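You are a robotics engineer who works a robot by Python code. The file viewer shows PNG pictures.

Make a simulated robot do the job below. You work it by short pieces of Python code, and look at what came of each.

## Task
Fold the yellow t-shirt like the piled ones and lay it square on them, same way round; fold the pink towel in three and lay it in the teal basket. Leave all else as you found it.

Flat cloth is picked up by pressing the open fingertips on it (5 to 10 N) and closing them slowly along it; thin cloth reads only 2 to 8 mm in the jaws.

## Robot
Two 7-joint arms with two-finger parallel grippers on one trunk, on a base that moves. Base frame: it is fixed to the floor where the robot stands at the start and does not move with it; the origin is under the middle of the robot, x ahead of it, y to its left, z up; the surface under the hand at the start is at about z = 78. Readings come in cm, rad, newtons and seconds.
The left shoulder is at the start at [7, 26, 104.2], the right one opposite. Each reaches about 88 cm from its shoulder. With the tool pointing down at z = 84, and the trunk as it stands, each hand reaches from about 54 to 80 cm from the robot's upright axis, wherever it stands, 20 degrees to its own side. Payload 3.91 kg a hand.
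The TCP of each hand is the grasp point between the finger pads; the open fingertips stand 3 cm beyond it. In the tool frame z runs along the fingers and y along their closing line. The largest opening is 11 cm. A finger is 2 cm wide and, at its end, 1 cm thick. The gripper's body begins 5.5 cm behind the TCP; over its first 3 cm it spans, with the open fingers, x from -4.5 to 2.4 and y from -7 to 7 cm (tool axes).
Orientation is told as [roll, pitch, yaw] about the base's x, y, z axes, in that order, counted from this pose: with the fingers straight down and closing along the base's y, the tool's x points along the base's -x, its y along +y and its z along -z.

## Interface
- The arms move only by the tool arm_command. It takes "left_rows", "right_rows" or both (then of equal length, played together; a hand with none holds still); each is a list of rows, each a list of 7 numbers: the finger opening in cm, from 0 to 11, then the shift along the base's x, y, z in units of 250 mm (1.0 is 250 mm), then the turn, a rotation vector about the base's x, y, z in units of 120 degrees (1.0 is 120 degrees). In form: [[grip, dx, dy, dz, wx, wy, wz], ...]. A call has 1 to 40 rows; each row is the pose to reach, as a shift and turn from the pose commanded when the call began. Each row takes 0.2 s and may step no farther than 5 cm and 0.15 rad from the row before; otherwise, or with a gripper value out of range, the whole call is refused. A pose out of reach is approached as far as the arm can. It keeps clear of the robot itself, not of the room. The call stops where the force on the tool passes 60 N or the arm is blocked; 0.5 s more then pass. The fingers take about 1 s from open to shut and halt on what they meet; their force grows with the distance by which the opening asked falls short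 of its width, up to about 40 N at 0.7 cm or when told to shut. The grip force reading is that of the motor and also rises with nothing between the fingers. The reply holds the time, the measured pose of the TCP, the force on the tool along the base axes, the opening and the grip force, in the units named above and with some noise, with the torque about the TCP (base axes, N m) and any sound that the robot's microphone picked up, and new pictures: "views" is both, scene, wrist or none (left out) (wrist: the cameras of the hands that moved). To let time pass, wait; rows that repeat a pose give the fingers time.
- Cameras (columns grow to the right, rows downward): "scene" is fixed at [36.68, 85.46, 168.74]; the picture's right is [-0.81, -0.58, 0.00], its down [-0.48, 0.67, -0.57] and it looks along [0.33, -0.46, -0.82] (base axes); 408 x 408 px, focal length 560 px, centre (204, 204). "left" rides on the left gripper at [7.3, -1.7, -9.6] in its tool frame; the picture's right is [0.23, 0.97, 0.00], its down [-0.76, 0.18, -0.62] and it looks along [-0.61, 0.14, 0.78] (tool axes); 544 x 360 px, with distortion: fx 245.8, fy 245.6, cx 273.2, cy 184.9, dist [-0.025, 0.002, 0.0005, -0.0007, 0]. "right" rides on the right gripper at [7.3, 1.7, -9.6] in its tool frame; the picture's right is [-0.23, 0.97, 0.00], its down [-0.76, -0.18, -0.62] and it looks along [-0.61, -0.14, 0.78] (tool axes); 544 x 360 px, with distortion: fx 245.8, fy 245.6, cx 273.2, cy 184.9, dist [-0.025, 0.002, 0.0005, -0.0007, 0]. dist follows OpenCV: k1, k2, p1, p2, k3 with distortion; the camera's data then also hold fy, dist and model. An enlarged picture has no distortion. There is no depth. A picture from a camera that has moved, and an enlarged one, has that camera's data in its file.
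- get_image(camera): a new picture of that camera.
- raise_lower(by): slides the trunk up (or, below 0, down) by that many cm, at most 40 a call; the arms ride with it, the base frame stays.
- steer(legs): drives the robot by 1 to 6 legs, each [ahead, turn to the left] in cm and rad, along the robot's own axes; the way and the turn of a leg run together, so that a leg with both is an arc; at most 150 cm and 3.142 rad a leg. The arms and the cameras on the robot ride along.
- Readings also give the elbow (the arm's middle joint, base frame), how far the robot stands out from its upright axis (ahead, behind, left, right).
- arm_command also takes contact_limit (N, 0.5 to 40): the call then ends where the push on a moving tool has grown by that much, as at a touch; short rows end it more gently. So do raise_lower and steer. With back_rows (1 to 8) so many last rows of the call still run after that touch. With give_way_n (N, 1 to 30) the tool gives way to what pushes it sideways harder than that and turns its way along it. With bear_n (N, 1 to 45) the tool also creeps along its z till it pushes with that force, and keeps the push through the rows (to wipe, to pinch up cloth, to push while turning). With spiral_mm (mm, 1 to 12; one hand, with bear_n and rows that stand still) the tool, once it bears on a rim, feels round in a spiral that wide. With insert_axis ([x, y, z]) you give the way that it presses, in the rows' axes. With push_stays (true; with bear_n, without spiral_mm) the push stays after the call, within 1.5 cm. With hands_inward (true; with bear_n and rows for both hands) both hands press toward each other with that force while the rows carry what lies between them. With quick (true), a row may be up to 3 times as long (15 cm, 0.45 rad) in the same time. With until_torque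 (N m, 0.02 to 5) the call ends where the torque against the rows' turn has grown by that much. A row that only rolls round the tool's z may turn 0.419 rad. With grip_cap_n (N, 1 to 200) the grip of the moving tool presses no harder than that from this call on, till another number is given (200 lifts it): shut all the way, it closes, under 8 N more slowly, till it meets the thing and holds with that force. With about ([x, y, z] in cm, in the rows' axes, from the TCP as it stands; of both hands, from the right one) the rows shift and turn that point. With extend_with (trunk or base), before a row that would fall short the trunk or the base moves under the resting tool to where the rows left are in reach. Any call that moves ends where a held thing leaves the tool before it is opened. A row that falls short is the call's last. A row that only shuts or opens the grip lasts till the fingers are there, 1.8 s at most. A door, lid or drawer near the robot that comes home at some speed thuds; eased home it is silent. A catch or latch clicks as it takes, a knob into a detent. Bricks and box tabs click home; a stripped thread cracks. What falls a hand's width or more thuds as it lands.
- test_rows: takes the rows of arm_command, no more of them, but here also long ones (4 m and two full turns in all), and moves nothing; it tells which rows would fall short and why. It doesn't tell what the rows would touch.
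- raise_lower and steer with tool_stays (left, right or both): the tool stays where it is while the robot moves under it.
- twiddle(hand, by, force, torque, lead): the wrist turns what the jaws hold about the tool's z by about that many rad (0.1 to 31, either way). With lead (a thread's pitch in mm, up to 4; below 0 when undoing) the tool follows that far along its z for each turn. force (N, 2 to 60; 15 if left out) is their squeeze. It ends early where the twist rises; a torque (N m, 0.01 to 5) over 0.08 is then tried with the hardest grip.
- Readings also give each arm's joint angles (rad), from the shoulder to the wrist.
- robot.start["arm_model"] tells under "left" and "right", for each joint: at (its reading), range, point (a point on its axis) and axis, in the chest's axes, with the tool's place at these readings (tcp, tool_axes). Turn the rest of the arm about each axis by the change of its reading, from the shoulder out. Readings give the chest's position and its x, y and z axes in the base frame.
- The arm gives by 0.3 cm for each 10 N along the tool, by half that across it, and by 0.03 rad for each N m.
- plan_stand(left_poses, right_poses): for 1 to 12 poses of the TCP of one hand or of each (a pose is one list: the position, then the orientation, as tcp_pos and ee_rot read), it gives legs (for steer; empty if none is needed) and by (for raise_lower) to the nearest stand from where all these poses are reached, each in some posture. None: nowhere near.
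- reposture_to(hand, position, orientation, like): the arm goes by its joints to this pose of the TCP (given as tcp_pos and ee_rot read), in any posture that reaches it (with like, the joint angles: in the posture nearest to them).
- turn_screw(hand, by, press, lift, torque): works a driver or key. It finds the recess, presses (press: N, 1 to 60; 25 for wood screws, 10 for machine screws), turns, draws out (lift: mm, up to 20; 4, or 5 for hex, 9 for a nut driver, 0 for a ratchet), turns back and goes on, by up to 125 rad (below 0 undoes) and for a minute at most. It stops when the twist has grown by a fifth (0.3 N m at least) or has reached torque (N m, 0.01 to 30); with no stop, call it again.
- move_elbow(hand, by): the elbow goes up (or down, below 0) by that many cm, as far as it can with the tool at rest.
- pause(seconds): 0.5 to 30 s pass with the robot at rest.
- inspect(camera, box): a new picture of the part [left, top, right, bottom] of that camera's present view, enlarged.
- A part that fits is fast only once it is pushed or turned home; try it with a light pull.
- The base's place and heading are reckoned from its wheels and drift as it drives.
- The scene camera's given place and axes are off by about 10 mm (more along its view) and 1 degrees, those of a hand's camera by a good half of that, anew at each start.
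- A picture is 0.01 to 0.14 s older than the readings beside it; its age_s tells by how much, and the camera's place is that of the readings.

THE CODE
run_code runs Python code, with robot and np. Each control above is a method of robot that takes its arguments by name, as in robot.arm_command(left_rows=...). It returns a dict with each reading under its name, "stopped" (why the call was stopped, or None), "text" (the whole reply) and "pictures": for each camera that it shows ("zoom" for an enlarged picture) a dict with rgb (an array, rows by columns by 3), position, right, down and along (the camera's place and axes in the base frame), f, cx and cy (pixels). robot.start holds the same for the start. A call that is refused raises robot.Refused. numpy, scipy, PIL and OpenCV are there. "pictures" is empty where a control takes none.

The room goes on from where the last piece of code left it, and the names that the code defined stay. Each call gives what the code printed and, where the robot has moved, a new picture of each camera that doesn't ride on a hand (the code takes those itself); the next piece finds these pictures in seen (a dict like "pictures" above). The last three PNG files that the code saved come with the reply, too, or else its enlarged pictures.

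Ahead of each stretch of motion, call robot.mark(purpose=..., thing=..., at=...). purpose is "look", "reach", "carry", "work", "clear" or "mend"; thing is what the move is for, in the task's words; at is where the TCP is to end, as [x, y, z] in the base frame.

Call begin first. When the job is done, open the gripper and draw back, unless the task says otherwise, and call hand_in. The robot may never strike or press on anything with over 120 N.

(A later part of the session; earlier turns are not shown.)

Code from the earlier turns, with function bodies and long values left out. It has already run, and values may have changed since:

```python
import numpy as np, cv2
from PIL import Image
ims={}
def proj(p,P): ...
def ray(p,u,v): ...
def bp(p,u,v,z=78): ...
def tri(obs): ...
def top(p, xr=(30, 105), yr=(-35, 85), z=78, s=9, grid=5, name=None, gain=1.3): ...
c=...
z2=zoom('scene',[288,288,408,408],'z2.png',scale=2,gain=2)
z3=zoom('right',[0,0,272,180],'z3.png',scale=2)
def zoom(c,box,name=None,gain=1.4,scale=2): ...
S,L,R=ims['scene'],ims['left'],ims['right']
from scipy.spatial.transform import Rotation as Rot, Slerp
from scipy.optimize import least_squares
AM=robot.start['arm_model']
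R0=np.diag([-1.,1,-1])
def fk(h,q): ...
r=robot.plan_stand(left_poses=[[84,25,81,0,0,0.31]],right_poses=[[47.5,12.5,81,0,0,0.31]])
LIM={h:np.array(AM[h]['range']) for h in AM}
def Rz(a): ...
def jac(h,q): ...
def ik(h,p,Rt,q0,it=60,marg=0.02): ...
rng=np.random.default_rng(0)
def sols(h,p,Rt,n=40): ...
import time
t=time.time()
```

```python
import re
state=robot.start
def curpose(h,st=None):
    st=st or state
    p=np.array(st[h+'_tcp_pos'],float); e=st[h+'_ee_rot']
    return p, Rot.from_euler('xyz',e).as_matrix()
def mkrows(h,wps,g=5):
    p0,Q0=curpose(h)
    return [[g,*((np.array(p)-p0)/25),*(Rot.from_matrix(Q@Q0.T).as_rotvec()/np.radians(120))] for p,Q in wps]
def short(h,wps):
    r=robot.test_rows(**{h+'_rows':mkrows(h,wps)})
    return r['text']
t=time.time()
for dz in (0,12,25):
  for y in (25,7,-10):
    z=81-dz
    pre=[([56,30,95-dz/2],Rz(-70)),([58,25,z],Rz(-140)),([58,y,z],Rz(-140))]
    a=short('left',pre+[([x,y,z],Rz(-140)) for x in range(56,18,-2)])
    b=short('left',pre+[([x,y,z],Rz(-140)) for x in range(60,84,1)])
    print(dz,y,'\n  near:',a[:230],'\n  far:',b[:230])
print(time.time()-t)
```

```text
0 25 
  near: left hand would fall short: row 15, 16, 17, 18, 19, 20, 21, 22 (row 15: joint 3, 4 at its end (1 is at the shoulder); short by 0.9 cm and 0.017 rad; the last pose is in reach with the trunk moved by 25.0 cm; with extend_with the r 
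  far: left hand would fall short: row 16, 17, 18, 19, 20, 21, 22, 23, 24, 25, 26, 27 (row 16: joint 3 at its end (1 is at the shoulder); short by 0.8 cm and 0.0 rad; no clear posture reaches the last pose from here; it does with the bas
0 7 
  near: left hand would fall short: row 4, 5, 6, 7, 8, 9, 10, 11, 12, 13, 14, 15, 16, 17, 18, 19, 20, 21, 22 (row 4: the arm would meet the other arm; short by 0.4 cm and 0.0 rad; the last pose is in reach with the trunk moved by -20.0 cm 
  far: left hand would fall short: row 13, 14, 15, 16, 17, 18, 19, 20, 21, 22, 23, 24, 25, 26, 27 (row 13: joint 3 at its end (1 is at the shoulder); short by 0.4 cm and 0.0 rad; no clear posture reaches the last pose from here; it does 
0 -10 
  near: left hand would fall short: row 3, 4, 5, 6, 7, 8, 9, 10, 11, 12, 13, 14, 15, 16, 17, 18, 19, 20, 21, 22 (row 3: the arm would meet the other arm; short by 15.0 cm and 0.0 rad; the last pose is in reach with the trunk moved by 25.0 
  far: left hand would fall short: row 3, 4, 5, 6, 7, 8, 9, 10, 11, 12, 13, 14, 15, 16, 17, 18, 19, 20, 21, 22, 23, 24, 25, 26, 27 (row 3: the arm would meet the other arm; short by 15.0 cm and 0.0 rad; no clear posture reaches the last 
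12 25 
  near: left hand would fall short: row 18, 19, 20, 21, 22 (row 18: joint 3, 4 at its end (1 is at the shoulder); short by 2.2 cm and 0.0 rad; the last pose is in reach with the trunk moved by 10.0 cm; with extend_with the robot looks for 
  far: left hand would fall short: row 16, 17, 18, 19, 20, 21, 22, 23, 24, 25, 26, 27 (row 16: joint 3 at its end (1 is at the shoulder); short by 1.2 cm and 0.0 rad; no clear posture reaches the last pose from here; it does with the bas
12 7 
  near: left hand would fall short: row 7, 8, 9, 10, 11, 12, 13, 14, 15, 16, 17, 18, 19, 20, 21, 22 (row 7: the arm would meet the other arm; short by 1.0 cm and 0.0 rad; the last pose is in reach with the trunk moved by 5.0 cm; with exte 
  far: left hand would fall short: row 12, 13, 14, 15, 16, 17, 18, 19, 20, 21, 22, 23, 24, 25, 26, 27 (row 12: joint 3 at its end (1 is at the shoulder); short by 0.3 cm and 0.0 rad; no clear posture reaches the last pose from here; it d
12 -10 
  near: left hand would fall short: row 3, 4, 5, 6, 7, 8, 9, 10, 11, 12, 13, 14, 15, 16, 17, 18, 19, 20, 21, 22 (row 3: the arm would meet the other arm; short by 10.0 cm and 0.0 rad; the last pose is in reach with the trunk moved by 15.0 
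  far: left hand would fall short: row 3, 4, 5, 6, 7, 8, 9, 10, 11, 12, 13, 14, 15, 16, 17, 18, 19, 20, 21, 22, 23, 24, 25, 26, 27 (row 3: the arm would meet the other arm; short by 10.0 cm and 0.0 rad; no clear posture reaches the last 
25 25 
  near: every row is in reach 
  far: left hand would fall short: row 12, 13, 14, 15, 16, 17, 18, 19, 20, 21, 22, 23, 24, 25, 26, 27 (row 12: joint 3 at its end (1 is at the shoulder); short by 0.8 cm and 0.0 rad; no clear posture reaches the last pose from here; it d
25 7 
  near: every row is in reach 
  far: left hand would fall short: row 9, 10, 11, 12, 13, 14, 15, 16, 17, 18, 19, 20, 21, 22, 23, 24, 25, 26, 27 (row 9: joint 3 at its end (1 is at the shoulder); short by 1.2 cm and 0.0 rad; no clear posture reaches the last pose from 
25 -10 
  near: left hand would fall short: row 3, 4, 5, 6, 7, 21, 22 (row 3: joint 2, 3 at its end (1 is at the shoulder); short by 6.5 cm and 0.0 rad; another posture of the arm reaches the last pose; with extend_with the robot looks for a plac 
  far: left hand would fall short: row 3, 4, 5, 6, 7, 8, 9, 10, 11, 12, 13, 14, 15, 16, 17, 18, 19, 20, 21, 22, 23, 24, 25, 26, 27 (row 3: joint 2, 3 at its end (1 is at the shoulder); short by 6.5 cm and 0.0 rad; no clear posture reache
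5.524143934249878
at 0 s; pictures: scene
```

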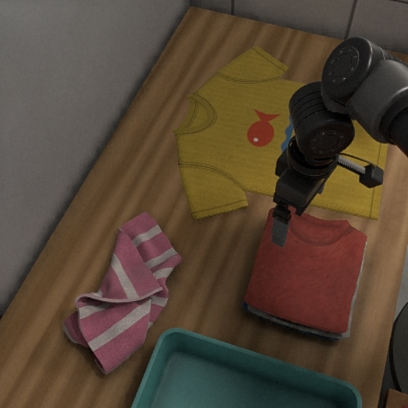

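```python
def family(p,n=360):
    # left arm, tool down, TCP p in chest axes -> list of (q1..q6, elbow)
    W=np.array(p,float)+[0,0,19.0]-[6.98,26,0]
    out=[]
    N=4000
    return W
# sample-based map: sample q1..q4, solve q5 so that joint 6 axis is level
def sample(N):
    lo,hi=LIM['left'][:,0],LIM['left'][:,1]
    q=lo[:4]+0.03+rng.random((N,4))*(hi[:4]-lo[:4]-0.06)
    q[:,0]=0.6+rng.random(N)*(2.93-0.6); q[:,2]=-2.53+rng.random(N)*1.9; q[:,1]=-0.37+rng.random(N)*1.8
    R1=Rot.from_rotvec(np.outer(q[:,0],[0,-1,0]))*Rot.from_rotvec(np.outer(q[:,1],[1,0,0]))*Rot.from_rotvec(np.outer(q[:,2],[0,0,1]))
    E=R1.apply([3.1,0,-37.83]); R2=R1*Rot.from_rotvec(np.outer(q[:,3],[0,-1,0]))
    P5=E+R2.apply([-3.1,0,-23.2])
    Y=R2.apply([0,1,0]);Z=R2.apply([0,0,1])
    q5=np.arctan(-Y[:,2]/Z[:,2])
    R3=R2*Rot.from_rotvec(np.outer(q5,[1,0,0]))
    P6=P5+R3.apply([0,0,-7.76])
    q6=np.arctan2(-R3.apply([1,0,0])[:,2],R3.apply([0,0,1])[:,2])
    ok=(np.abs(q5)<1.44)&(np.abs(q6)<1.97)
    sh=np.array([6.98,26,0])
    return np.c_[q,q5,q6][ok],(E+sh)[ok],(P6+sh-[0,0,19])[ok]
Q_,E_,T_=sample(3000000)
import matplotlib; matplotlib.use('Agg'); import matplotlib.pyplot as plt
fig,ax=plt.subplots(2,3,figsize=(16,11))
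for a,dz in zip(ax.flat,(-15,0,10,17,24,32)):
    m=np.abs(T_[:,2]-(81-104.2-dz))<1
    G=np.full((45,55),np.nan)
    for t_,e_ in zip(T_[m],E_[m]):
        i,j=int(t_[0]//2),int((t_[1]+40)//2)
        if 0<=i<45 and 0<=j<55: G[i,j]=np.fmin(G[i,j],e_[1])
    c=a.imshow(G,origin='lower',extent=(-40,70,0,90),vmin=10,vmax=50,cmap='jet');a.invert_xaxis();a.grid();a.set_title(f'trunk +{dz}: least elbow y')
plt.colorbar(c);plt.tight_layout();plt.savefig('reach.png',dpi=75)
```

```text
Traceback (most recent call last):
  File "code9", line 25, in <module>
    import matplotlib; matplotlib.use('Agg'); import matplotlib.pyplot as plt
    ^^^^^^^^^^^^^^^^^
ModuleNotFoundError: No module named 'matplotlib'
at 0 s; pictures: none, as the robot has not moved
```

```python
ys=np.arange(45,-40,-5)
for dz in (0,10,17,24,32):
    m=np.abs(T_[:,2]-(81-104.2-dz))<1.5
    T=T_[m];E=E_[m]
    print('trunk',dz,' least elbow y; cols y=',ys)
    for x in range(75,15,-5):
        row=''
        for y in ys:
            k=(np.abs(T[:,0]-x)<1.2)&(np.abs(T[:,1]-y)<1.2)
            row+=('%4d'%E[k,1].min() if k.any() else '   .')
        print('%3d|'%x,row)
```

```text
trunk 0  least elbow y; cols y= [ 45  40  35  30  25  20  15  10   5   0  -5 -10 -15 -20 -25 -30 -35]
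 75|    .   .   .   .   .   .   .   .   .   .   .   .   .   .   .   .   .
 70|    .  30  27  24  22  18  16  15   .   .   .   .   .   .   .   .   .
 65|   39  39  37  34  31  27  24  19  11  10   .   .   .   .   .   .   .
 60|   45  44  41  38  35  30  26  23  17  14   9   .   .   .   .   .   .
 55|   49  47  43  41  36  32  28  24  19  14  11   9   .   .   .   .   .
 50|   53  50  47  42  38  33  28  23  19  14  11   9   .   .   .   .   .
 45|   55  52  49  45  38  34  29  22  18  13  10  10   .   .   .   .   .
 40|   58  55  51  45  40  33  27  20  14  10  10   9   9   .   .   .   .
 35|   60  56  53  46  39  33  25  17  12  10  10  10   .   .   .   .   .
 30|   61   .   .   .   .   .   .  14  10  10   9   9   .   .   .   .   .
 25|    .   .   .   .   .   .   .   .  10   9   9   .   .   .   .   .   .
 20|    .   .   .   .   .   .   .   .   .   9   .   .   .   .   .   .   .
trunk 10  least elbow y; cols y= [ 45  40  35  30  25  20  15  10   5   0  -5 -10 -15 -20 -25 -30 -35]
 75|    .   .   .   .   .   .   .   .   .   .   .   .   .   .   .   .   .
 70|    .  31  26  24  21  17  16  15   .   .   .   .   .   .   .   .   .
 65|   32  38  37  34  30  27  22  11   9  10   .   .   .   .   .   .   .
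 60|   45  43  41  38  33  30  25  22  17  13   9   .   .   .   .   .   .
 55|   49  47  44  40  36  33  27  22  18  14  10   9   .   .   .   .   .
 50|   52  49  46  42  40  33  28  23  18  14  10   9   .   .   .   .   .
 45|   56  52  48  44  39  33  28  22  16  13  10   9   .   .   .   .   .
 40|   57  55  51  45  39  33  27  21  15  10  10  10   .   .   .   .   .
 35|   59  56  52  46  39  32  24  18  10  10  10   9   .   .   .   .   .
 30|   61  59  53   .   .   .  22  14  10  10   9   9   .   .   .   .   .
 25|   62   .   .   .   .   .   .  11  10   9   9   .   .   .   .   .   .
 20|    .   .   .   .   .   .   .   .   .  10   .   .   .   .   .   .   .
trunk 17  least elbow y; cols y= [ 45  40  35  30  25  20  15  10   5   0  -5 -10 -15 -20 -25 -30 -35]
 75|    .   .   .   .   .   .   .   .   .   .   .   .   .   .   .   .   .
 70|    .   .  30  25  21  19   .   .   .   .   .   .   .   .   .   .   .
 65|   33  30  27  31  28  20  15  12  10   .   .   .   .   .   .   .   .
 60|   44  42  39  36  34  30  26  17  14   9   9   .   .   .   .   .   .
 55|   48  45  42  39  35  31  27  24  18  12  10   9   .   .   .   .   .
 50|   51  49  45  42  38  33  28  23  19  14  10   9   .   .   .   .   .
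 45|   53  51  48  44  39  34  28  23  17  14  10  10   .   .   .   .   .
 40|   56  54  50  45  39  33  27  22  17  11  10  10   .   .   .   .   .
 35|   58  55  51  46  39  32  26  18  13  11  10   9   .   .   .   .   .
 30|   60  58  53  46  38  31  23  15  11  10   9   9   .   .   .   .   .
 25|   62  59  54  48   .  30  19  11  10  10   9   .   .   .   .   .   .
 20|    .  61   .   .   .   .   .  10  10   9   .   .   .   .   .   .   .
trunk 24  least elbow y; cols y= [ 45  40  35  30  25  20  15  10   5   0  -5 -10 -15 -20 -25 -30 -35]
 75|    .   .   .   .   .   .   .   .   .   .   .   .   .   .   .   .   .
 70|    .   .   .   .   .   .   .   .   .   .   .   .   .   .   .   .   .
 65|   32  29  26  24  21  18  15  12   .   .   .   .   .   .   .   .   .
 60|   35  40  38  34  32  28  23  19  10   9  10   .   .   .   .   .   .
 55|   45  44  42  38  34  25  22  18  15  12   9   .   .   .   .   .   .
 50|   50  48  44  39  37  32  27  22  18  13  10   9   .   .   .   .   .
 45|   52  49  46  42  38  33  27  22  19  14  10   9   .   .   .   .   .
 40|   55  52  48  44  39  33  28  22  17  13  10  10   .   .   .   .   .
 35|   57  55  51  45  39  33  26  21  16  10  10   9   .   .   .   .   .
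 30|   58  56  52  47  39  32  24  18  14  11  10   9   .   .   .   .   .
 25|   60  58  53  46  40  30  23  16  11  10  10   9   .   .   .   .   .
 20|   62  59  54  48  36  27  19  12  10  10  10   .   .   .   .   .   .
trunk 32  least elbow y; cols y= [ 45  40  35  30  25  20  15  10   5   0  -5 -10 -15 -20 -25 -30 -35]
 75|    .   .   .   .   .   .   .   .   .   .   .   .   .   .   .   .   .
 70|    .   .   .   .   .   .   .   .   .   .   .   .   .   .   .   .   .
 65|    .   .  29  26  22   .   .   .   .   .   .   .   .   .   .   .   .
 60|   32  30  27  25  23  18  15  12  10   .   .   .   .   .   .   .   .
 55|   42  40  38  35  32  27  24  20  10   9  10   .   .   .   .   .   .
 50|   46  44  42  38  35  30  26  21  17  13   9  10   .   .   .   .   .
 45|   49  47  45  40  37  32  27  23  18  13  10   9   .   .   .   .   .
 40|   52  49  46  42  37  32  30  22  18  13  10   9   .   .   .   .   .
 35|   54  52  48  44  38  33  28  22  17  13  10   9   9   .   .   .   .
 30|   56  54  49  45  40  34  27  20  16  12  10  10   9   .   .   .   .
 25|   57  55  51  47  39  33  26  20  14  10  10   9   9   .   .   .   .
 20|   59  56  52  47  40  32  24  17  13  10  10   9   .   .   .   .   .
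at 0 s; pictures: none, as the robot has not moved
```

```python
AL=15.5
def T2B(U,V,z=0): return Rz(AL)@np.array([U,V,z],float)
def B2T(p): return Rz(-AL)@np.asarray(p,float)
def emu(p,Q,base,dz,st=None):
    # base=(U,V,psi table frame) planned stand; returns pose as seen from the present stand
    st=st or state
    bx,by,bh=st['robot x, y, heading']
    Rb=Rz(base[2]+AL); pr=Rb.T@(np.asarray(p,float)-T2B(base[0],base[1])); Qr=Rb.T@Q
    Rc=Rz(np.degrees(bh))
    return Rc@pr+[bx,by,-dz], Rc@Qr
def test2(Lw,Rw):
    r=robot.test_rows(left_rows=mkrows('left',Lw),right_rows=mkrows('right',Rw)); return r['text']
def tp(U,V,z,yaw): return (T2B(U,V,z),Rz(yaw+AL))
for base,dz in (((20,-3,20),20),((20,-4,18),22),((21,-5,20),20)):
    Lw=[(np.array([48,28,97.]),Rz(-65)),(np.array([42,15,88.]),Rz(-130))]
    Rw=[(np.array([52,-10,98.]),Rz(-65)),(np.array([58,-17,88.]),Rz(-130))]
    for z in (93,81):
        Lw.append(emu(*tp(48.7,-0.3,z,-177.3),base,dz)); Rw.append(emu(*tp(87.5,1.7,z,-177.3),base,dz))
    # lift, turning about the middle
    for z,a,c in ((95,-10,(68,0)),(108,-30,(69,-2)),(118,-60,(70,-3))):
        d=np.array([np.cos(np.radians(2.7+a)),np.sin(np.radians(2.7+a))])*19.4
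        Lw.append(emu(*tp(*(c-d),z,-177.3+a),base,dz)); Rw.append(emu(*tp(*(c+d),z,-177.3+a),base,dz))
    b2=(base[0],base[1],-8)
    for z,s in ((118,0),(100,-19),(90,-6),(82,0)):
        w=np.array([.866,-.5])*s
        Lw.append(emu(*tp(*(np.array([87,13])+w),z,-300),b2,dz)); Rw.append(emu(*tp(*(np.array([67.8,-20.3])+w),z,-300),b2,dz))
    print(base,dz,test2(Lw,Rw))
    print([np.round(a[0]).tolist() for a in Lw],[np.round(a[0]).tolist() for a in Rw])
```

```text
(20, -3, 20) 20 left hand would fall short: row 3 (row 3: joint 5, 7 at its end (1 is at the shoulder); short by 20.6 cm and 3.438 rad; another posture of the arm reaches the last pose; with extend_with the robot looks for a place from which the rows are in reach)
right hand would fall short: row 3, 4, 5, 6, 7, 8, 9, 10, 11 (row 3: joint 3, 7 at its end (1 is at the shoulder); short by 10.4 cm and 3.176 rad; another posture of the arm reaches the last pose; with extend_with the robot looks for a place from which the rows are in reach)
[[48.0, 28.0, 97.0], [42.0, 15.0, 88.0], [28.0, -7.0, 73.0], [28.0, -7.0, 61.0], [29.0, -5.0, 75.0], [33.0, -2.0, 88.0], [43.0, 2.0, 98.0], [64.0, 25.0, 98.0], [46.0, 32.0, 80.0], [58.0, 27.0, 70.0], [64.0, 25.0, 62.0]] [[52.0, -10.0, 98.0], [58.0, -17.0, 88.0], [65.0, -19.0, 73.0], [65.0, -19.0, 61.0], [63.0, -23.0, 75.0], [60.0, -30.0, 88.0], [51.0, -36.0, 98.0], [50.0, -11.0, 98.0], [32.0, -3.0, 80.0], [44.0, -8.0, 70.0], [50.0, -11.0, 62.0]]
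(20, -4, 18) 22 left hand would fall short: row 3 (row 3: joint 5, 7 at its end (1 is at the shoulder); short by 20.2 cm and 3.473 rad; another posture of the arm reaches the last pose; with extend_with the robot looks for a place from which the rows are in reach)
right hand would fall short: row 3, 4, 5, 6, 7, 8, 9, 10, 11 (row 3: joint 3, 7 at its end (1 is at the shoulder); short by 11.7 cm and 3.194 rad; another posture of the arm reaches the last pose; with extend_with the robot looks for a place from which the rows are in reach)
[[48.0, 28.0, 97.0], [42.0, 15.0, 88.0], [28.0, -5.0, 71.0], [28.0, -5.0, 59.0], [29.0, -3.0, 73.0], [34.0, 0.0, 86.0], [43.0, 4.0, 96.0], [64.0, 26.0, 96.0], [46.0, 33.0, 78.0], [58.0, 28.0, 68.0], [64.0, 26.0, 60.0]] [[52.0, -10.0, 98.0], [58.0, -17.0, 88.0], [66.0, -15.0, 71.0], [66.0, -15.0, 59.0], [64.0, -19.0, 73.0], [61.0, -27.0, 86.0], [53.0, -33.0, 96.0], [50.0, -10.0, 96.0], [32.0, -2.0, 78.0], [44.0, -7.0, 68.0], [50.0, -10.0, 60.0]]
(21, -5, 20) 20 left hand would fall short: row 3 (row 3: joint 5, 7 at its end (1 is at the shoulder); short by 19.6 cm and 3.438 rad; another posture of the arm reaches the last pose; with extend_with the robot looks for a place from which the rows are in reach)
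right hand would fall short: row 3, 4, 5, 6, 7, 8, 9, 10, 11 (row 3: joint 3, 7 at its end (1 is at the shoulder); short by 10.2 cm and 3.159 rad; another posture of the arm reaches the last pose; with extend_with the robot looks for a place from which the rows are in reach)
[[48.0, 28.0, 97.0], [42.0, 15.0, 88.0], [28.0, -5.0, 73.0], [28.0, -5.0, 61.0], [29.0, -3.0, 75.0], [33.0, 1.0, 88.0], [42.0, 4.0, 98.0], [63.0, 27.0, 98.0], [45.0, 34.0, 80.0], [57.0, 29.0, 70.0], [63.0, 27.0, 62.0]] [[52.0, -10.0, 98.0], [58.0, -17.0, 88.0], [65.0, -16.0, 73.0], [65.0, -16.0, 61.0], [63.0, -20.0, 75.0], [59.0, -28.0, 88.0], [51.0, -34.0, 98.0], [48.0, -9.0, 98.0], [31.0, -2.0, 80.0], [43.0, -6.0, 70.0], [48.0, -9.0, 62.0]]
at 0 s; pictures: scene
```

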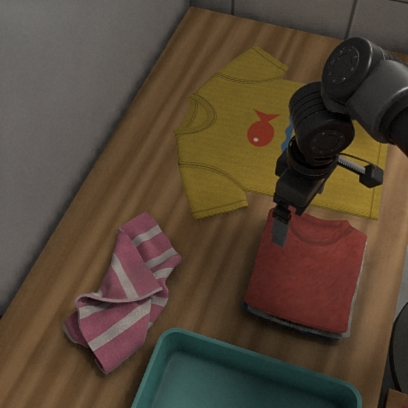

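```python
def unwrap(rv,prev):
    n=np.linalg.norm(rv)
    if n<1e-9: return rv
    a=rv/n
    return min([a*(n+2*np.pi*k) for k in (-2,-1,0,1)],key=lambda v:np.linalg.norm(v-prev))
def mkrows(h,wps,g=5,start=None):
    p0,Q0=start or curpose(h); rows=[];prev=np.zeros(3)
    for i,w in enumerate(wps):
        p,Q=w[0],w[1]
        rv=unwrap(Rot.from_matrix(Q@Q0.T).as_rotvec(),prev);prev=rv
        rows.append([float(w[2]) if len(w)>2 else g,*map(float,(np.array(p)-p0)/25),*map(float,rv/np.radians(120))])
    return rows
for base,dz in (((20,-3,20),20),((20,-4,18),22),((21,-5,20),20)):
    Lw=[(np.array([48,28,97.]),Rz(-65)),(np.array([42,15,88.]),Rz(-130))]
    Rw=[(np.array([52,-10,98.]),Rz(-65)),(np.array([58,-17,88.]),Rz(-130))]
    for z in (93,81):
        Lw.append(emu(*tp(48.7,-0.3,z,-177.3),base,dz)); Rw.append(emu(*tp(87.5,1.7,z,-177.3),base,dz))
    for z,a,c in ((95,-10,(68,0)),(108,-30,(69,-2)),(118,-60,(70,-3))):
        d=np.array([np.cos(np.radians(2.7+a)),np.sin(np.radians(2.7+a))])*19.4
        Lw.append(emu(*tp(*(c-d),z,-177.3+a),base,dz)); Rw.append(emu(*tp(*(c+d),z,-177.3+a),base,dz))
    b2=(base[0],base[1],-8)
    for z,s in ((118,0),(100,-19),(90,-6),(82,0)):
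        w=np.array([.866,-.5])*s
        Lw.append(emu(*tp(*(np.array([87,13])+w),z,-300),b2,dz)); Rw.append(emu(*tp(*(np.array([67.8,-20.3])+w),z,-300),b2,dz))
    print(base,dz,test2(Lw,Rw))
# step B, emulated
dz=18
for b1,b2 in (((20,-3,3),(20,-3,42)),((20,-4,8),(20,-4,45))):
    Lw=[(np.array([52,28,97.]),Rz(-35)),(np.array([45,15,88.]),Rz(-35))]
    Rw=[(np.array([52,-10,98.]),Rz(-80)),(np.array([58,-10,88.]),Rz(-160))]
    for z in (92,81,110):
        Lw.append(emu(*tp(62.6,3.7,z,-30),b1,dz)); Rw.append(emu(*tp(75.2,-3.5,z,-210),b1,dz))
    for V,z in ((13,109),(25,97),(37,87)):
        Lw.append(emu(*tp(49.3,V,z,0),b2,dz)); Rw.append(emu(*tp(63.8,V,z,-180),b2,dz))
    print('B',b1,test2(Lw,Rw))
    print([np.round(a[0]).tolist() for a in Lw],[np.round(a[0]).tolist() for a in Rw])
```

```text
(20, -3, 20) 20 every row is in reach
(20, -4, 18) 22 every row is in reach
(21, -5, 20) 20 every row is in reach
B (20, -3, 3) left hand would fall short: row 6 (row 6: joint 5, 7 at its end (1 is at the shoulder); short by 1.1 cm and 0.0 rad; another posture of the arm reaches the last pose; with extend_with the robot looks for a place from which the rows are in reach)
[[52.0, 28.0, 97.0], [45.0, 15.0, 88.0], [43.0, 4.0, 74.0], [43.0, 4.0, 63.0], [43.0, 4.0, 92.0], [32.0, -8.0, 91.0], [40.0, 1.0, 79.0], [48.0, 10.0, 69.0]] [[52.0, -10.0, 98.0], [58.0, -10.0, 88.0], [55.0, -3.0, 74.0], [55.0, -3.0, 63.0], [55.0, -3.0, 92.0], [43.0, -18.0, 91.0], [51.0, -9.0, 79.0], [59.0, 0.0, 69.0]]
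B (20, -4, 8) every row is in reach
[[52.0, 28.0, 97.0], [45.0, 15.0, 88.0], [43.0, 2.0, 74.0], [43.0, 2.0, 63.0], [43.0, 2.0, 92.0], [33.0, -9.0, 91.0], [41.0, -0.0, 79.0], [50.0, 8.0, 69.0]] [[52.0, -10.0, 98.0], [58.0, -10.0, 88.0], [55.0, -7.0, 74.0], [55.0, -7.0, 63.0], [55.0, -7.0, 92.0], [43.0, -19.0, 91.0], [51.0, -11.0, 79.0], [60.0, -2.0, 69.0]]
at 0 s; pictures: scene
```

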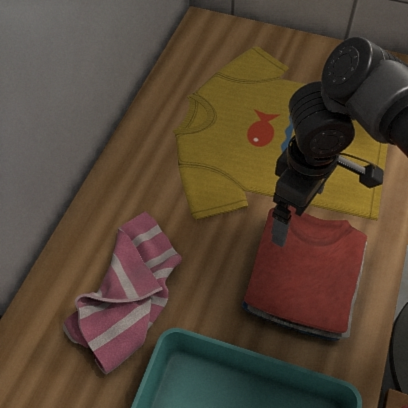

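```python
def hires(c,k=3):
    base=robot.get_image(camera=c)['pictures'][c]
    H,W=base['rgb'].shape[:2]
    out=np.zeros((H*k,W*k,3),np.uint8)
    P={kk:base[kk] for kk in ('position','right','down','along')}
    P.update(f=base['f']*k,cx=base['cx']*k,cy=base['cy']*k,cam=c)
    for i in range(k):
        for j in range(k):
            z=robot.inspect(camera=c,box=[j*W/k,i*H/k,(j+1)*W/k,(i+1)*H/k])['pictures']['zoom']
            s=P['f']/z['f']
            M=np.array([[s,0,P['cx']-s*z['cx']+0.5*s-0.5],[0,s,P['cy']-s*z['cy']+0.5*s-0.5]])
            w=cv2.warpAffine(z['rgb'],M,(W*k,H*k),flags=cv2.INTER_LINEAR,borderMode=cv2.BORDER_REPLICATE)
            m=cv2.warpAffine(np.ones(z['rgb'].shape[:2],np.uint8),M,(W*k,H*k),flags=cv2.INTER_NEAREST)
            m=cv2.dilate(m,np.ones((3,3),np.uint8))>0
            out[m]=w[m]
    P['rgb']=out
    return P
def save(p,name,gain=1.3,crop=None,scale=1):
    a=np.clip(p['rgb'].astype(float)*gain,0,255).astype(np.uint8)
    if crop: a=a[crop[1]:crop[3],crop[0]:crop[2]]
    im=Image.fromarray(a)
    if scale!=1: im=im.resize((int(im.width*scale),int(im.height*scale)),Image.LANCZOS)
    im.save(name)
t=time.time()
S0=hires('scene',3);L0=hires('left',2);R0p=hires('right',2)
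print(time.time()-t)
save(S0,'a.png');save(L0,'b.png');save(R0p,'c.png')
```

```text
5.420120477676392
at 0 s; pictures: a.png, b.png, c.png
```

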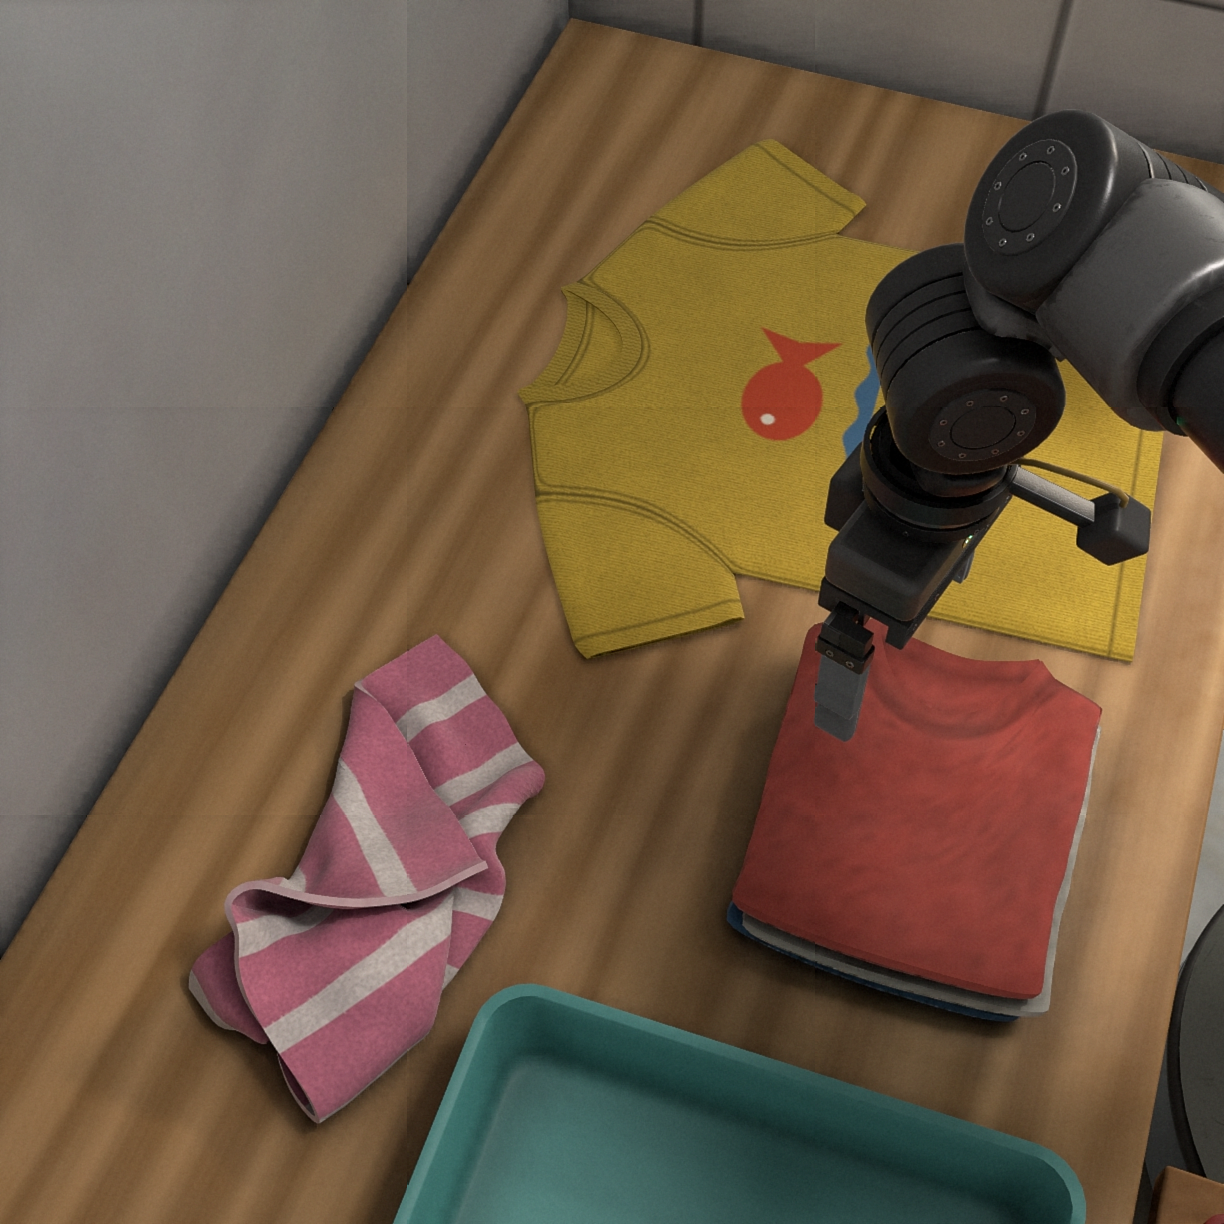

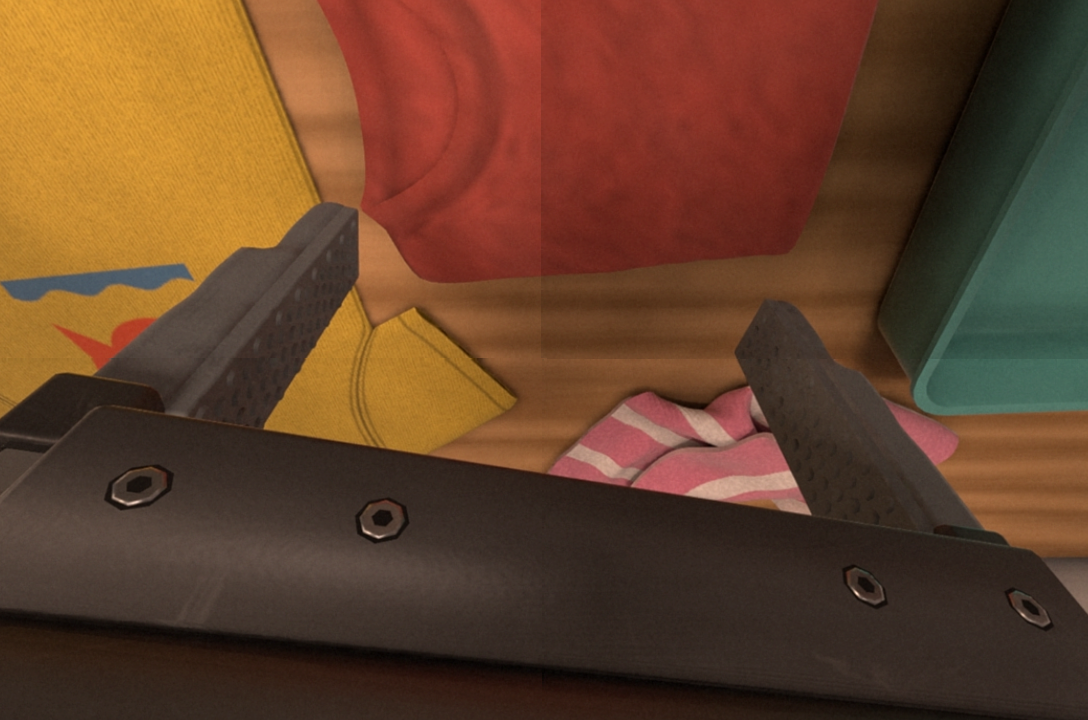

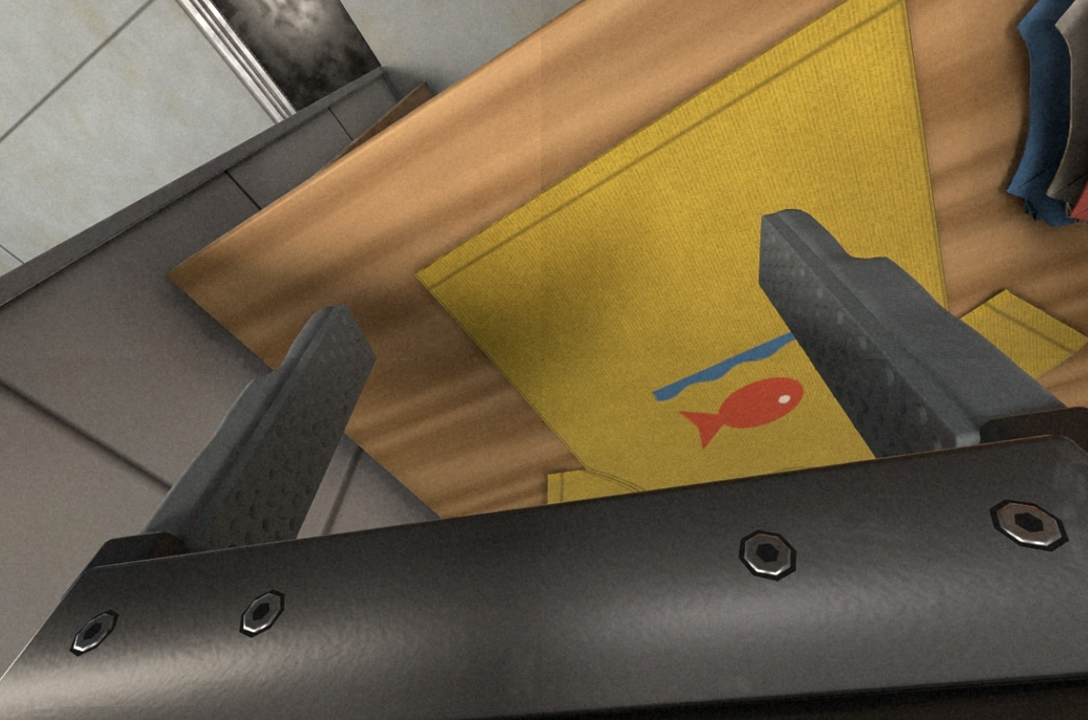

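```python
def corr(p,c):
    # c: 3 shifts (cm, camera axes), 3 turns (deg, camera axes)
    A=np.array([p['right'],p['down'],p['along']]).T
    A2=A@Rot.from_rotvec(np.radians(c[3:6])).as_matrix()
    q=dict(p);q['position']=p['position']+A@c[:3];q['right'],q['down'],q['along']=A2.T
    return q
PIC={'S0':(S0,'scene',0),'L0':(L0,'left',0),'R0':(R0p,'right',0)}
OBS=[('S0','slLtip',586,658),('L0','slLtip',517,402),('R0','slLtip',1092,343),
('S0','slLlow',745,617),('L0','slLlow',414,307),('R0','slLlow',1005,290),
('S0','pitL',735,573),('L0','pitL',372,326),
('S0','tailA',841,344),('L0','tailA',52,323),('R0','tailA',680,411),
('S0','tailB',762,328),('R0','tailB',704,449),
('S0','eye',768,419),('R0','eye',784,399),
('L0','waveR',0,281),('R0','waveR',652,391),
('S0','slRlow',866,204),('R0','slRlow',547,474),
('S0','pitR',837,234),('R0','pitR',584,468),
('S0','hemLst',1113,658),('R0','hemLst',905,2),
('R0','hemR',415,272),('S0','hemL',1133,661),('S0','colL',519,398),('S0','colR',563,288),('S0','slRtip',768,139),('S0','shL',537,497),('S0','shR',650,219),('S0','neckL',528,405),('S0','neckR',581,281),
('S0','tcF',572,18),('R0','tcN',168,272),
('S0','p_colN',1040,660),('S0','p_colF',880,622),('L0','p_colF',362,210),('S0','p_fF',733,897),('L0','p_fF',792,252),('S0','p_shF',810,628),('L0','p_shF',425,280),('S0','p_fN',1042,990),('S0','p_shN',1102,709),
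('S0','tA',437,635),('S0','tB',486,866)]
def bundle(zprior=(78.4,0.4),verbose=True):
    names=sorted({o[1] for o in OBS}); stands=sorted({v[2] for v in PIC.values()}-{0})
    X0=[]
    for n in names:
        o=[o for o in OBS if o[1]==n][0]; X0.append(bp(PIC[o[0]][0],o[2],o[3],83 if n.startswith('p_') else 78.4))
    def un(x):
        C={'scene':x[0:6],'left':x[6:12],'right':x[12:18]}; ST={s:x[20+3*i:23+3*i] for i,s in enumerate(stands)}
        return C,x[18],x[19],ST,x[20+3*len(stands):].reshape(-1,3)
    def res(x):
        C,zt,zp,ST,X=un(x); r=[]
        cams={k:standfix(corr(v[0],C[v[1]]),ST.get(v[2]) if v[1]!='scene' else None) for k,v in PIC.items()}
        for k,n,u,v in OBS: r+=list((proj(cams[k],X[names.index(n)])-[u,v])/(6 if n.startswith('p_') and 'col' not in n else 1.5))
        for n,P in zip(names,X):
            if n.startswith('p_'): r.append((P[2]-zp)/0.3)
            elif n.startswith('x_'): r.append((P[2]-80)/20)
            else: r.append((P[2]-zt)/(0.3 if n[:2] in('sl','tA','tB','tc') else 0.08))
        r+=list(C['scene']/[.7,.7,1.2,.7,.7,.7])+list(C['left']/.4)+list(C['right']/.4)+[(zt-zprior[0])/zprior[1]]
        for s in stands: r+=list(ST[s]/[.7,.7,.7])
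        return np.array(r)
    x0=np.r_[np.zeros(18),78.4,83,np.zeros(3*len(stands)),np.ravel(X0)]
    s=least_squares(res,x0,loss='soft_l1'); C,zt,zp,ST,X=un(s.x)
    if verbose:
        print('cost',s.cost,'zt',zt,'zp',zp,C,ST)
        rr=res(s.x)[:2*len(OBS)].reshape(-1,2); print([(o[0],o[1],r.round(1).tolist()) for o,r in zip(OBS,rr) if np.abs(r).max()>1.5])
    return C,zt,zp,ST,dict(zip(names,X))
def standfix(p,s):
    if s is None: return p
    Rr=Rz(s[2]);c=np.array([20.,2,0]);q=dict(p);q['position']=Rr@(p['position']-c)+c+[s[0],s[1],0]
    for k in('right','down','along'):q[k]=Rr@p[k]
    return q
C,zt,zp,ST,PT=bundle()
for n,P in PT.items(): print(n,P,B2T(P)[:2])
d=lambda a,b:np.linalg.norm(PT[a]-PT[b])
print('hem',d('hemL','hemR'),'pits',d('pitL','pitR'),'collar',d('colL','colR'),'span',d('slLtip','slRtip'),'pile w',d('p_fF','p_fN'),d('p_shF','p_shN'),'pile collar',d('p_colF','p_colN'))
print('len',np.linalg.norm((PT['colL']+PT['colR']-PT['hemL']-PT['hemR'])/2),'pile len',np.linalg.norm((PT['p_colF']+PT['p_colN']-PT['p_fF']-PT['p_fN'])/2))
```

```text
cost 10.44467767778185 zt 78.55772096415023 zp 83.49594646275611 {'scene': array([-0.03,  0.39,  0.22, -0.21,  0.65,  0.26]), 'left': array([ 0.01,  0.13,  0.15, -0.15, -0.39, -0.25]), 'right': array([-0.16, -0.11, -0.04, -0.04, -0.01, -0.39])} {}
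[('S0', 'slLlow', [0.3, 1.5]), ('S0', 'p_colF', [0.1, -2.1])]
colL [87.51 23.4  78.56] [90.58 -0.84]
colR [91.38 12.74 78.56] [ 91.46 -12.14]
eye [72.02 14.87 78.57] [73.38 -4.92]
hemL [42.27 18.64 78.56] [45.71  6.66]
hemLst [43.5  19.21 78.57] [47.05  6.88]
hemR [ 52.81 -12.81  78.56] [ 47.47 -26.45]
neckL [86.6  23.56 78.56] [89.74 -0.44]
neckR [90.71 11.37 78.56] [ 90.45 -13.29]
p_colF [55.98 28.29 83.27] [61.51 12.3 ]
p_colN [46.57 25.49 83.5 ] [51.69 12.12]
p_fF [53.05 49.67 83.69] [64.39 33.69]
p_fN [36.97 44.28 83.5 ] [47.46 32.78]
p_shF [59.08 31.59 83.51] [65.37 14.66]
p_shN [42.   26.49 83.5 ] [47.56 14.3 ]
pitL [66.64 27.49 78.55] [71.56  8.68]
pitR [77.64 -4.27 78.52] [ 73.67 -24.87]
shL [81.15 29.86 78.56] [86.18  7.09]
shR [90.28  2.81 78.56] [ 87.75 -21.42]
slLlow [64.1  30.32 78.78] [69.87 12.09]
slLtip [70.78 38.73 78.88] [78.55 18.4 ]
slRlow [77.51 -8.31 78.59] [ 72.47 -28.72]
slRtip [ 87.79 -10.39  78.56] [ 81.82 -33.47]
tA [79.68 42.64 78.56] [88.18 19.8 ]
tB [67.2  53.78 78.56] [79.13 33.87]
tailA [71.48  5.62 78.56] [ 70.38 -13.68]
tailB [77.08  7.64 78.58] [ 76.32 -13.24]
tcF [109.74 -13.89  78.56] [102.04 -42.72]
tcN [ 48.74 -30.88  78.56] [ 38.71 -42.78]
waveR [68.59  3.45 78.53] [ 67.02 -15.01]
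hem 33.16253410112459 pits 33.615260801833365 collar 11.33840968167673 span 51.97806438291889 pile w 16.95828761261209 17.822086341017375 pile collar 9.823138394318534
len 44.56150854238561 pile len 21.037825247663243
at 0 s; pictures: none, as the robot has not moved
```

```python
def show(r):
    global state
    state=r
    print('t',r['t'],'stopped',r['stopped'],'base',r.get('robot x, y, heading'),'chest z',r['chest position'][2])
    for h in('left','right'):
        print(h,'tcp',r[h+'_tcp_pos'],'T',B2T(r[h+'_tcp_pos']),'rot',np.degrees(r[h+'_ee_rot']),'F',r[h+'_force'],'open',r[h+'_opening'],'gf',r[h+'_grip_force'])
        print('    q',r[h+'_joint angles'],'elbow T',B2T(r[h+'_elbow']))
    extra=[l for l in r['text'].split('\n') if not re.match(r'(t:|left_|right_|trunk travel|robot x|stands out|chest )',l)]
    if extra: print(extra)
robot.mark(purpose='reach',thing='yellow t-shirt',at=T2B(48,-1.1,81.5).tolist())
r=robot.raise_lower(by=20);show(r)
r=robot.steer(legs=[[20.1,0.155],[0,0.445]]);show(r)
print(r['stands out'])
S1=hires('scene',3);L1=hires('left',2);R1=hires('right',2)
save(S1,'a.png',scale=.8);save(L1,'b.png');save(R1,'c.png')
```

```text
t 3.0 stopped None base [-0.01, -0.22, 0.003] chest z 124.24
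left tcp [52.33, 36.94, 117.71] T [ 60.3   21.61 117.71] rot [-0.11  0.11  0.  ] F [-0.2, 0.3, 0.2] open 11.02 gf 0.2
    q [2.41, 0.644, -2.351, 1.681, -1.304, 0.614, 2.429] elbow T [ 41.18  37.35 146.3 ]
right tcp [45.73, -0.71, 122.27] T [ 43.88 -12.9  122.27] rot [0. 0. 0.] F [-0.2, 0.0, -0.1] open 11.02 gf 0.0
    q [2.642, -0.112, -2.344, 1.731, -0.471, 0.923, -2.763] elbow T [ 20.59 -26.05 156.  ]
t 6.6 stopped None base [20.34, 1.77, 0.609] chest z 124.24
left tcp [42.33, 61.71, 117.74] T [ 57.28  48.15 117.74] rot [ 0.    0.   34.78] F [-0.1, 0.0, -0.1] open 11.02 gf 0.0
    q [2.41, 0.644, -2.349, 1.679, -1.306, 0.613, 2.428] elbow T [ 32.6   50.21 146.3 ]
right tcp [58.42, 26.96, 122.28] T [ 63.5   10.37 122.28] rot [ 0.    0.   34.78] F [0.0, 0.0, 0.2] open 11.02 gf 0.1
    q [2.642, -0.112, -2.344, 1.731, -0.471, 0.922, -2.763] elbow T [ 51.84 -13.65 156.  ]
[58.0, 28.0, 55.0, 32.0]
at 7 s; pictures: scene, a.png, b.png, c.png
```

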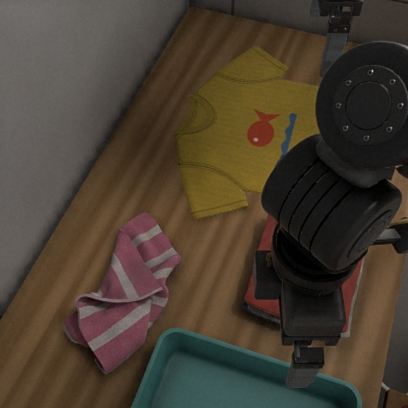

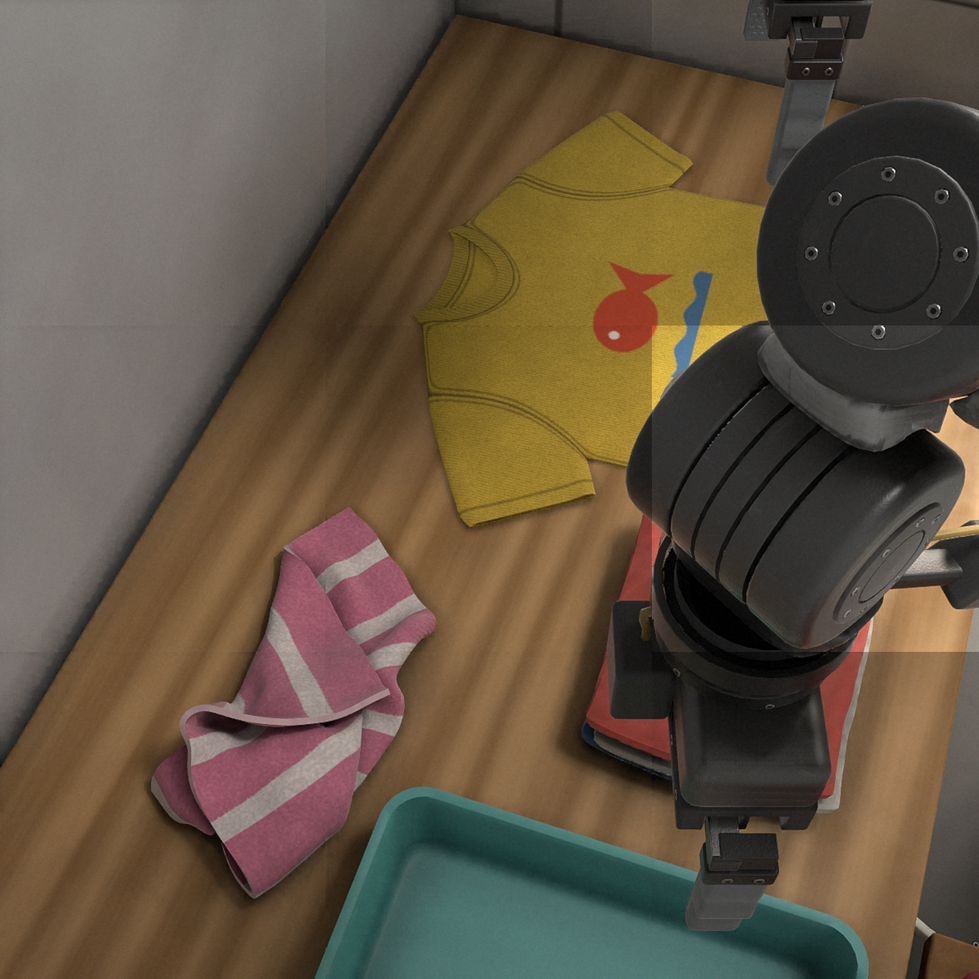

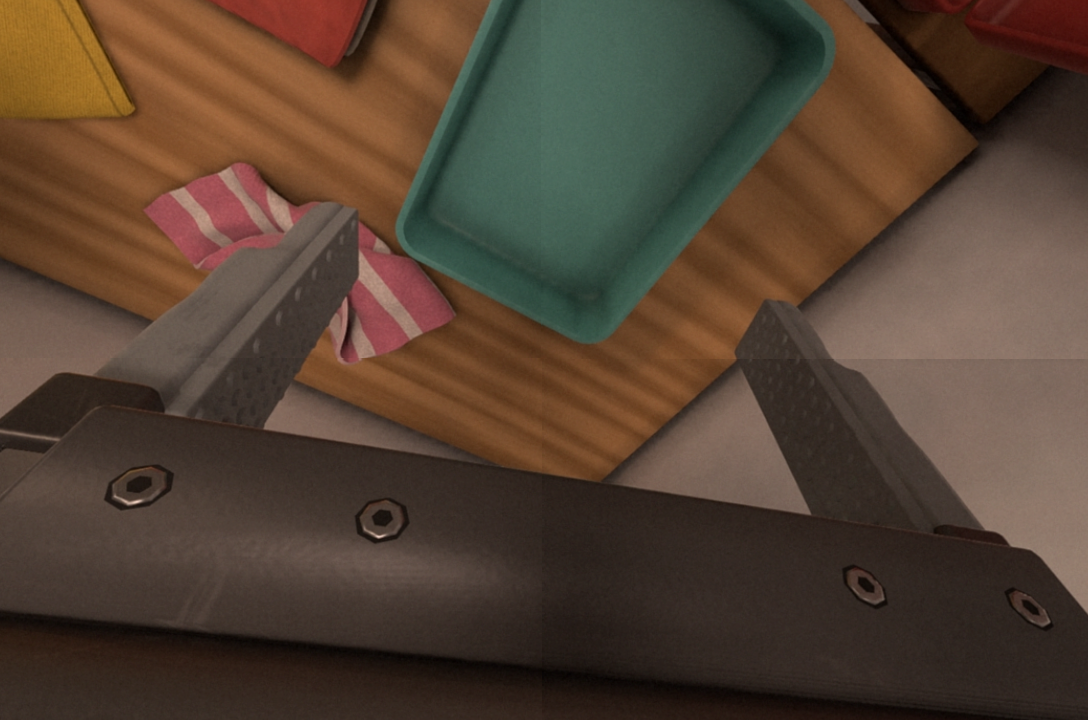

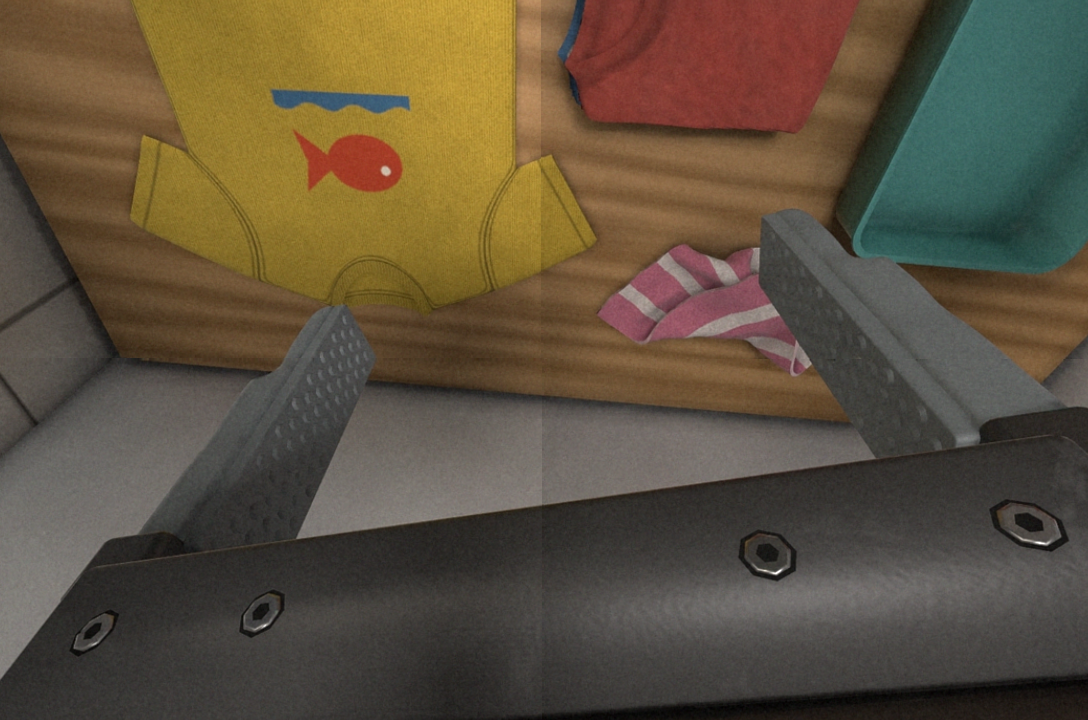

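```python
PIC.update(L1=(L1,'left',1),R1=(R1,'right',1))
OBS+=[('R1','slLtip',597,240),('R1','slLlow',551,154),('R1','pitL',515,166),('R1','tailA',292,129),('R1','tailB',308,192),('R1','eye',386,171),('R1','waveR',271,90),('R1','slRlow',143,135),('R1','pitR',188,149),('R1','slRtip',130,220),('R1','colL',431,315),('R1','shL',491,291),('R1','shR',258,281),('R1','tcF',121,357),('R1','p_colF',565,63),('R1','p_fF',797,132),('R1','p_shF',590,120),('R1','tA',597,314),
('L1','slLtip',134,113),('L1','p_fF',335,68),('L1','tA',143,210),('L1','x_tC',455,316),('S0','x_tC',318,1121),('L1','tcLN',977,147)]
C,zt,zp,ST,PT=bundle()
for n,P in PT.items(): print(n,P,B2T(P)[:2])
def cam(p,stand=1):
    c=p['cam']; return corr(p,C[c])
def topT(p,Ur=(35,105),Vr=(-45,90),z=78.5,s=9,grid=5,name=None,gain=1.3,marks=()):
    q=dict(p); Rm=Rz(-AL)
    for k in('position','right','down','along'): q[k]=Rm@p[k]
    im=top(q,Ur,Vr,z,s,grid,None,gain)
    for m in marks: cv2.drawMarker(im,(int((Vr[1]-m[1])*s),int((Ur[1]-m[0])*s)),(255,0,255),cv2.MARKER_CROSS,10,1)
    if name: Image.fromarray(im).save(name)
    return im
topT(cam(L1),z=86,Ur=(10,105),Vr=(0,100),name='a.png');
zoom('scene',[348,348,408,408],'b.png',gain=1.6)
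zoom('left',[394,0,544,100],'c.png',gain=1.6);
```

```text
cost 22.30360817628914 zt 78.6891418532241 zp 83.61351131437323 {'scene': array([ 0.11,  0.02,  0.05, -0.39,  0.6 ,  0.37]), 'left': array([ 0.04,  0.26,  0.08,  0.11, -0.46, -0.12]), 'right': array([-0.05, -0.26,  0.24, -0.12,  0.19, -0.21])} {1: array([-0.43,  0.85, -0.36])}
[('S0', 'hemLst', [-2.4, -1.2]), ('R0', 'hemLst', [-0.1, -1.7]), ('S0', 'p_colF', [0.3, -2.1]), ('R1', 'shL', [2.3, -0.6])]
colL [87.4  23.43 78.69] [90.48 -0.77]
colR [91.22 12.81 78.69] [ 91.32 -12.03]
eye [71.88 14.98 78.7 ] [73.27 -4.78]
hemL [42.15 18.72 78.69] [45.62  6.78]
hemLst [43.55 19.26 78.68] [47.11  6.92]
hemR [ 52.76 -12.38  78.69] [ 47.53 -26.03]
neckL [86.47 23.6  78.69] [89.63 -0.37]
neckR [90.55 11.44 78.69] [ 90.31 -13.17]
p_colF [55.88 28.29 83.38] [61.41 12.33]
p_colN [46.47 25.53 83.61] [51.6  12.18]
p_fF [52.98 49.73 83.76] [64.35 33.76]
p_fN [36.89 44.29 83.61] [47.39 32.82]
p_shF [58.96 31.67 83.67] [65.28 14.76]
p_shN [41.9  26.52 83.61] [47.47 14.36]
pitL [66.52 27.46 78.66] [71.44  8.69]
pitR [77.31 -4.05 78.66] [ 73.42 -24.56]
shL [81.14 29.78 78.67] [86.14  7.02]
shR [90.13  2.98 78.7 ] [ 87.65 -21.21]
slLlow [64.01 30.32 78.88] [69.79 12.11]
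slLtip [70.73 38.73 78.95] [78.51 18.42]
slRlow [77.25 -8.02 78.76] [ 72.29 -28.37]
slRtip [ 87.6  -10.34  78.61] [ 81.65 -33.38]
tA [79.54 42.75 78.86] [88.07 19.94]
tB [67.15 53.79 78.69] [79.09 33.89]
tailA [71.27  5.72 78.7 ] [ 70.2  -13.53]
tailB [76.95  7.75 78.71] [ 76.22 -13.1 ]
tcF [109.5  -13.84  78.59] [101.82 -42.6 ]
tcLN [16.25 92.75 78.69] [40.45 85.03]
tcN [ 48.71 -30.12  78.69] [ 38.89 -42.04]
waveR [68.37  3.58 78.68] [ 66.84 -14.82]
x_tC [64.52 71.37 81.39] [81.24 51.53]
at 7 s; pictures: a.png, b.png, c.png
```

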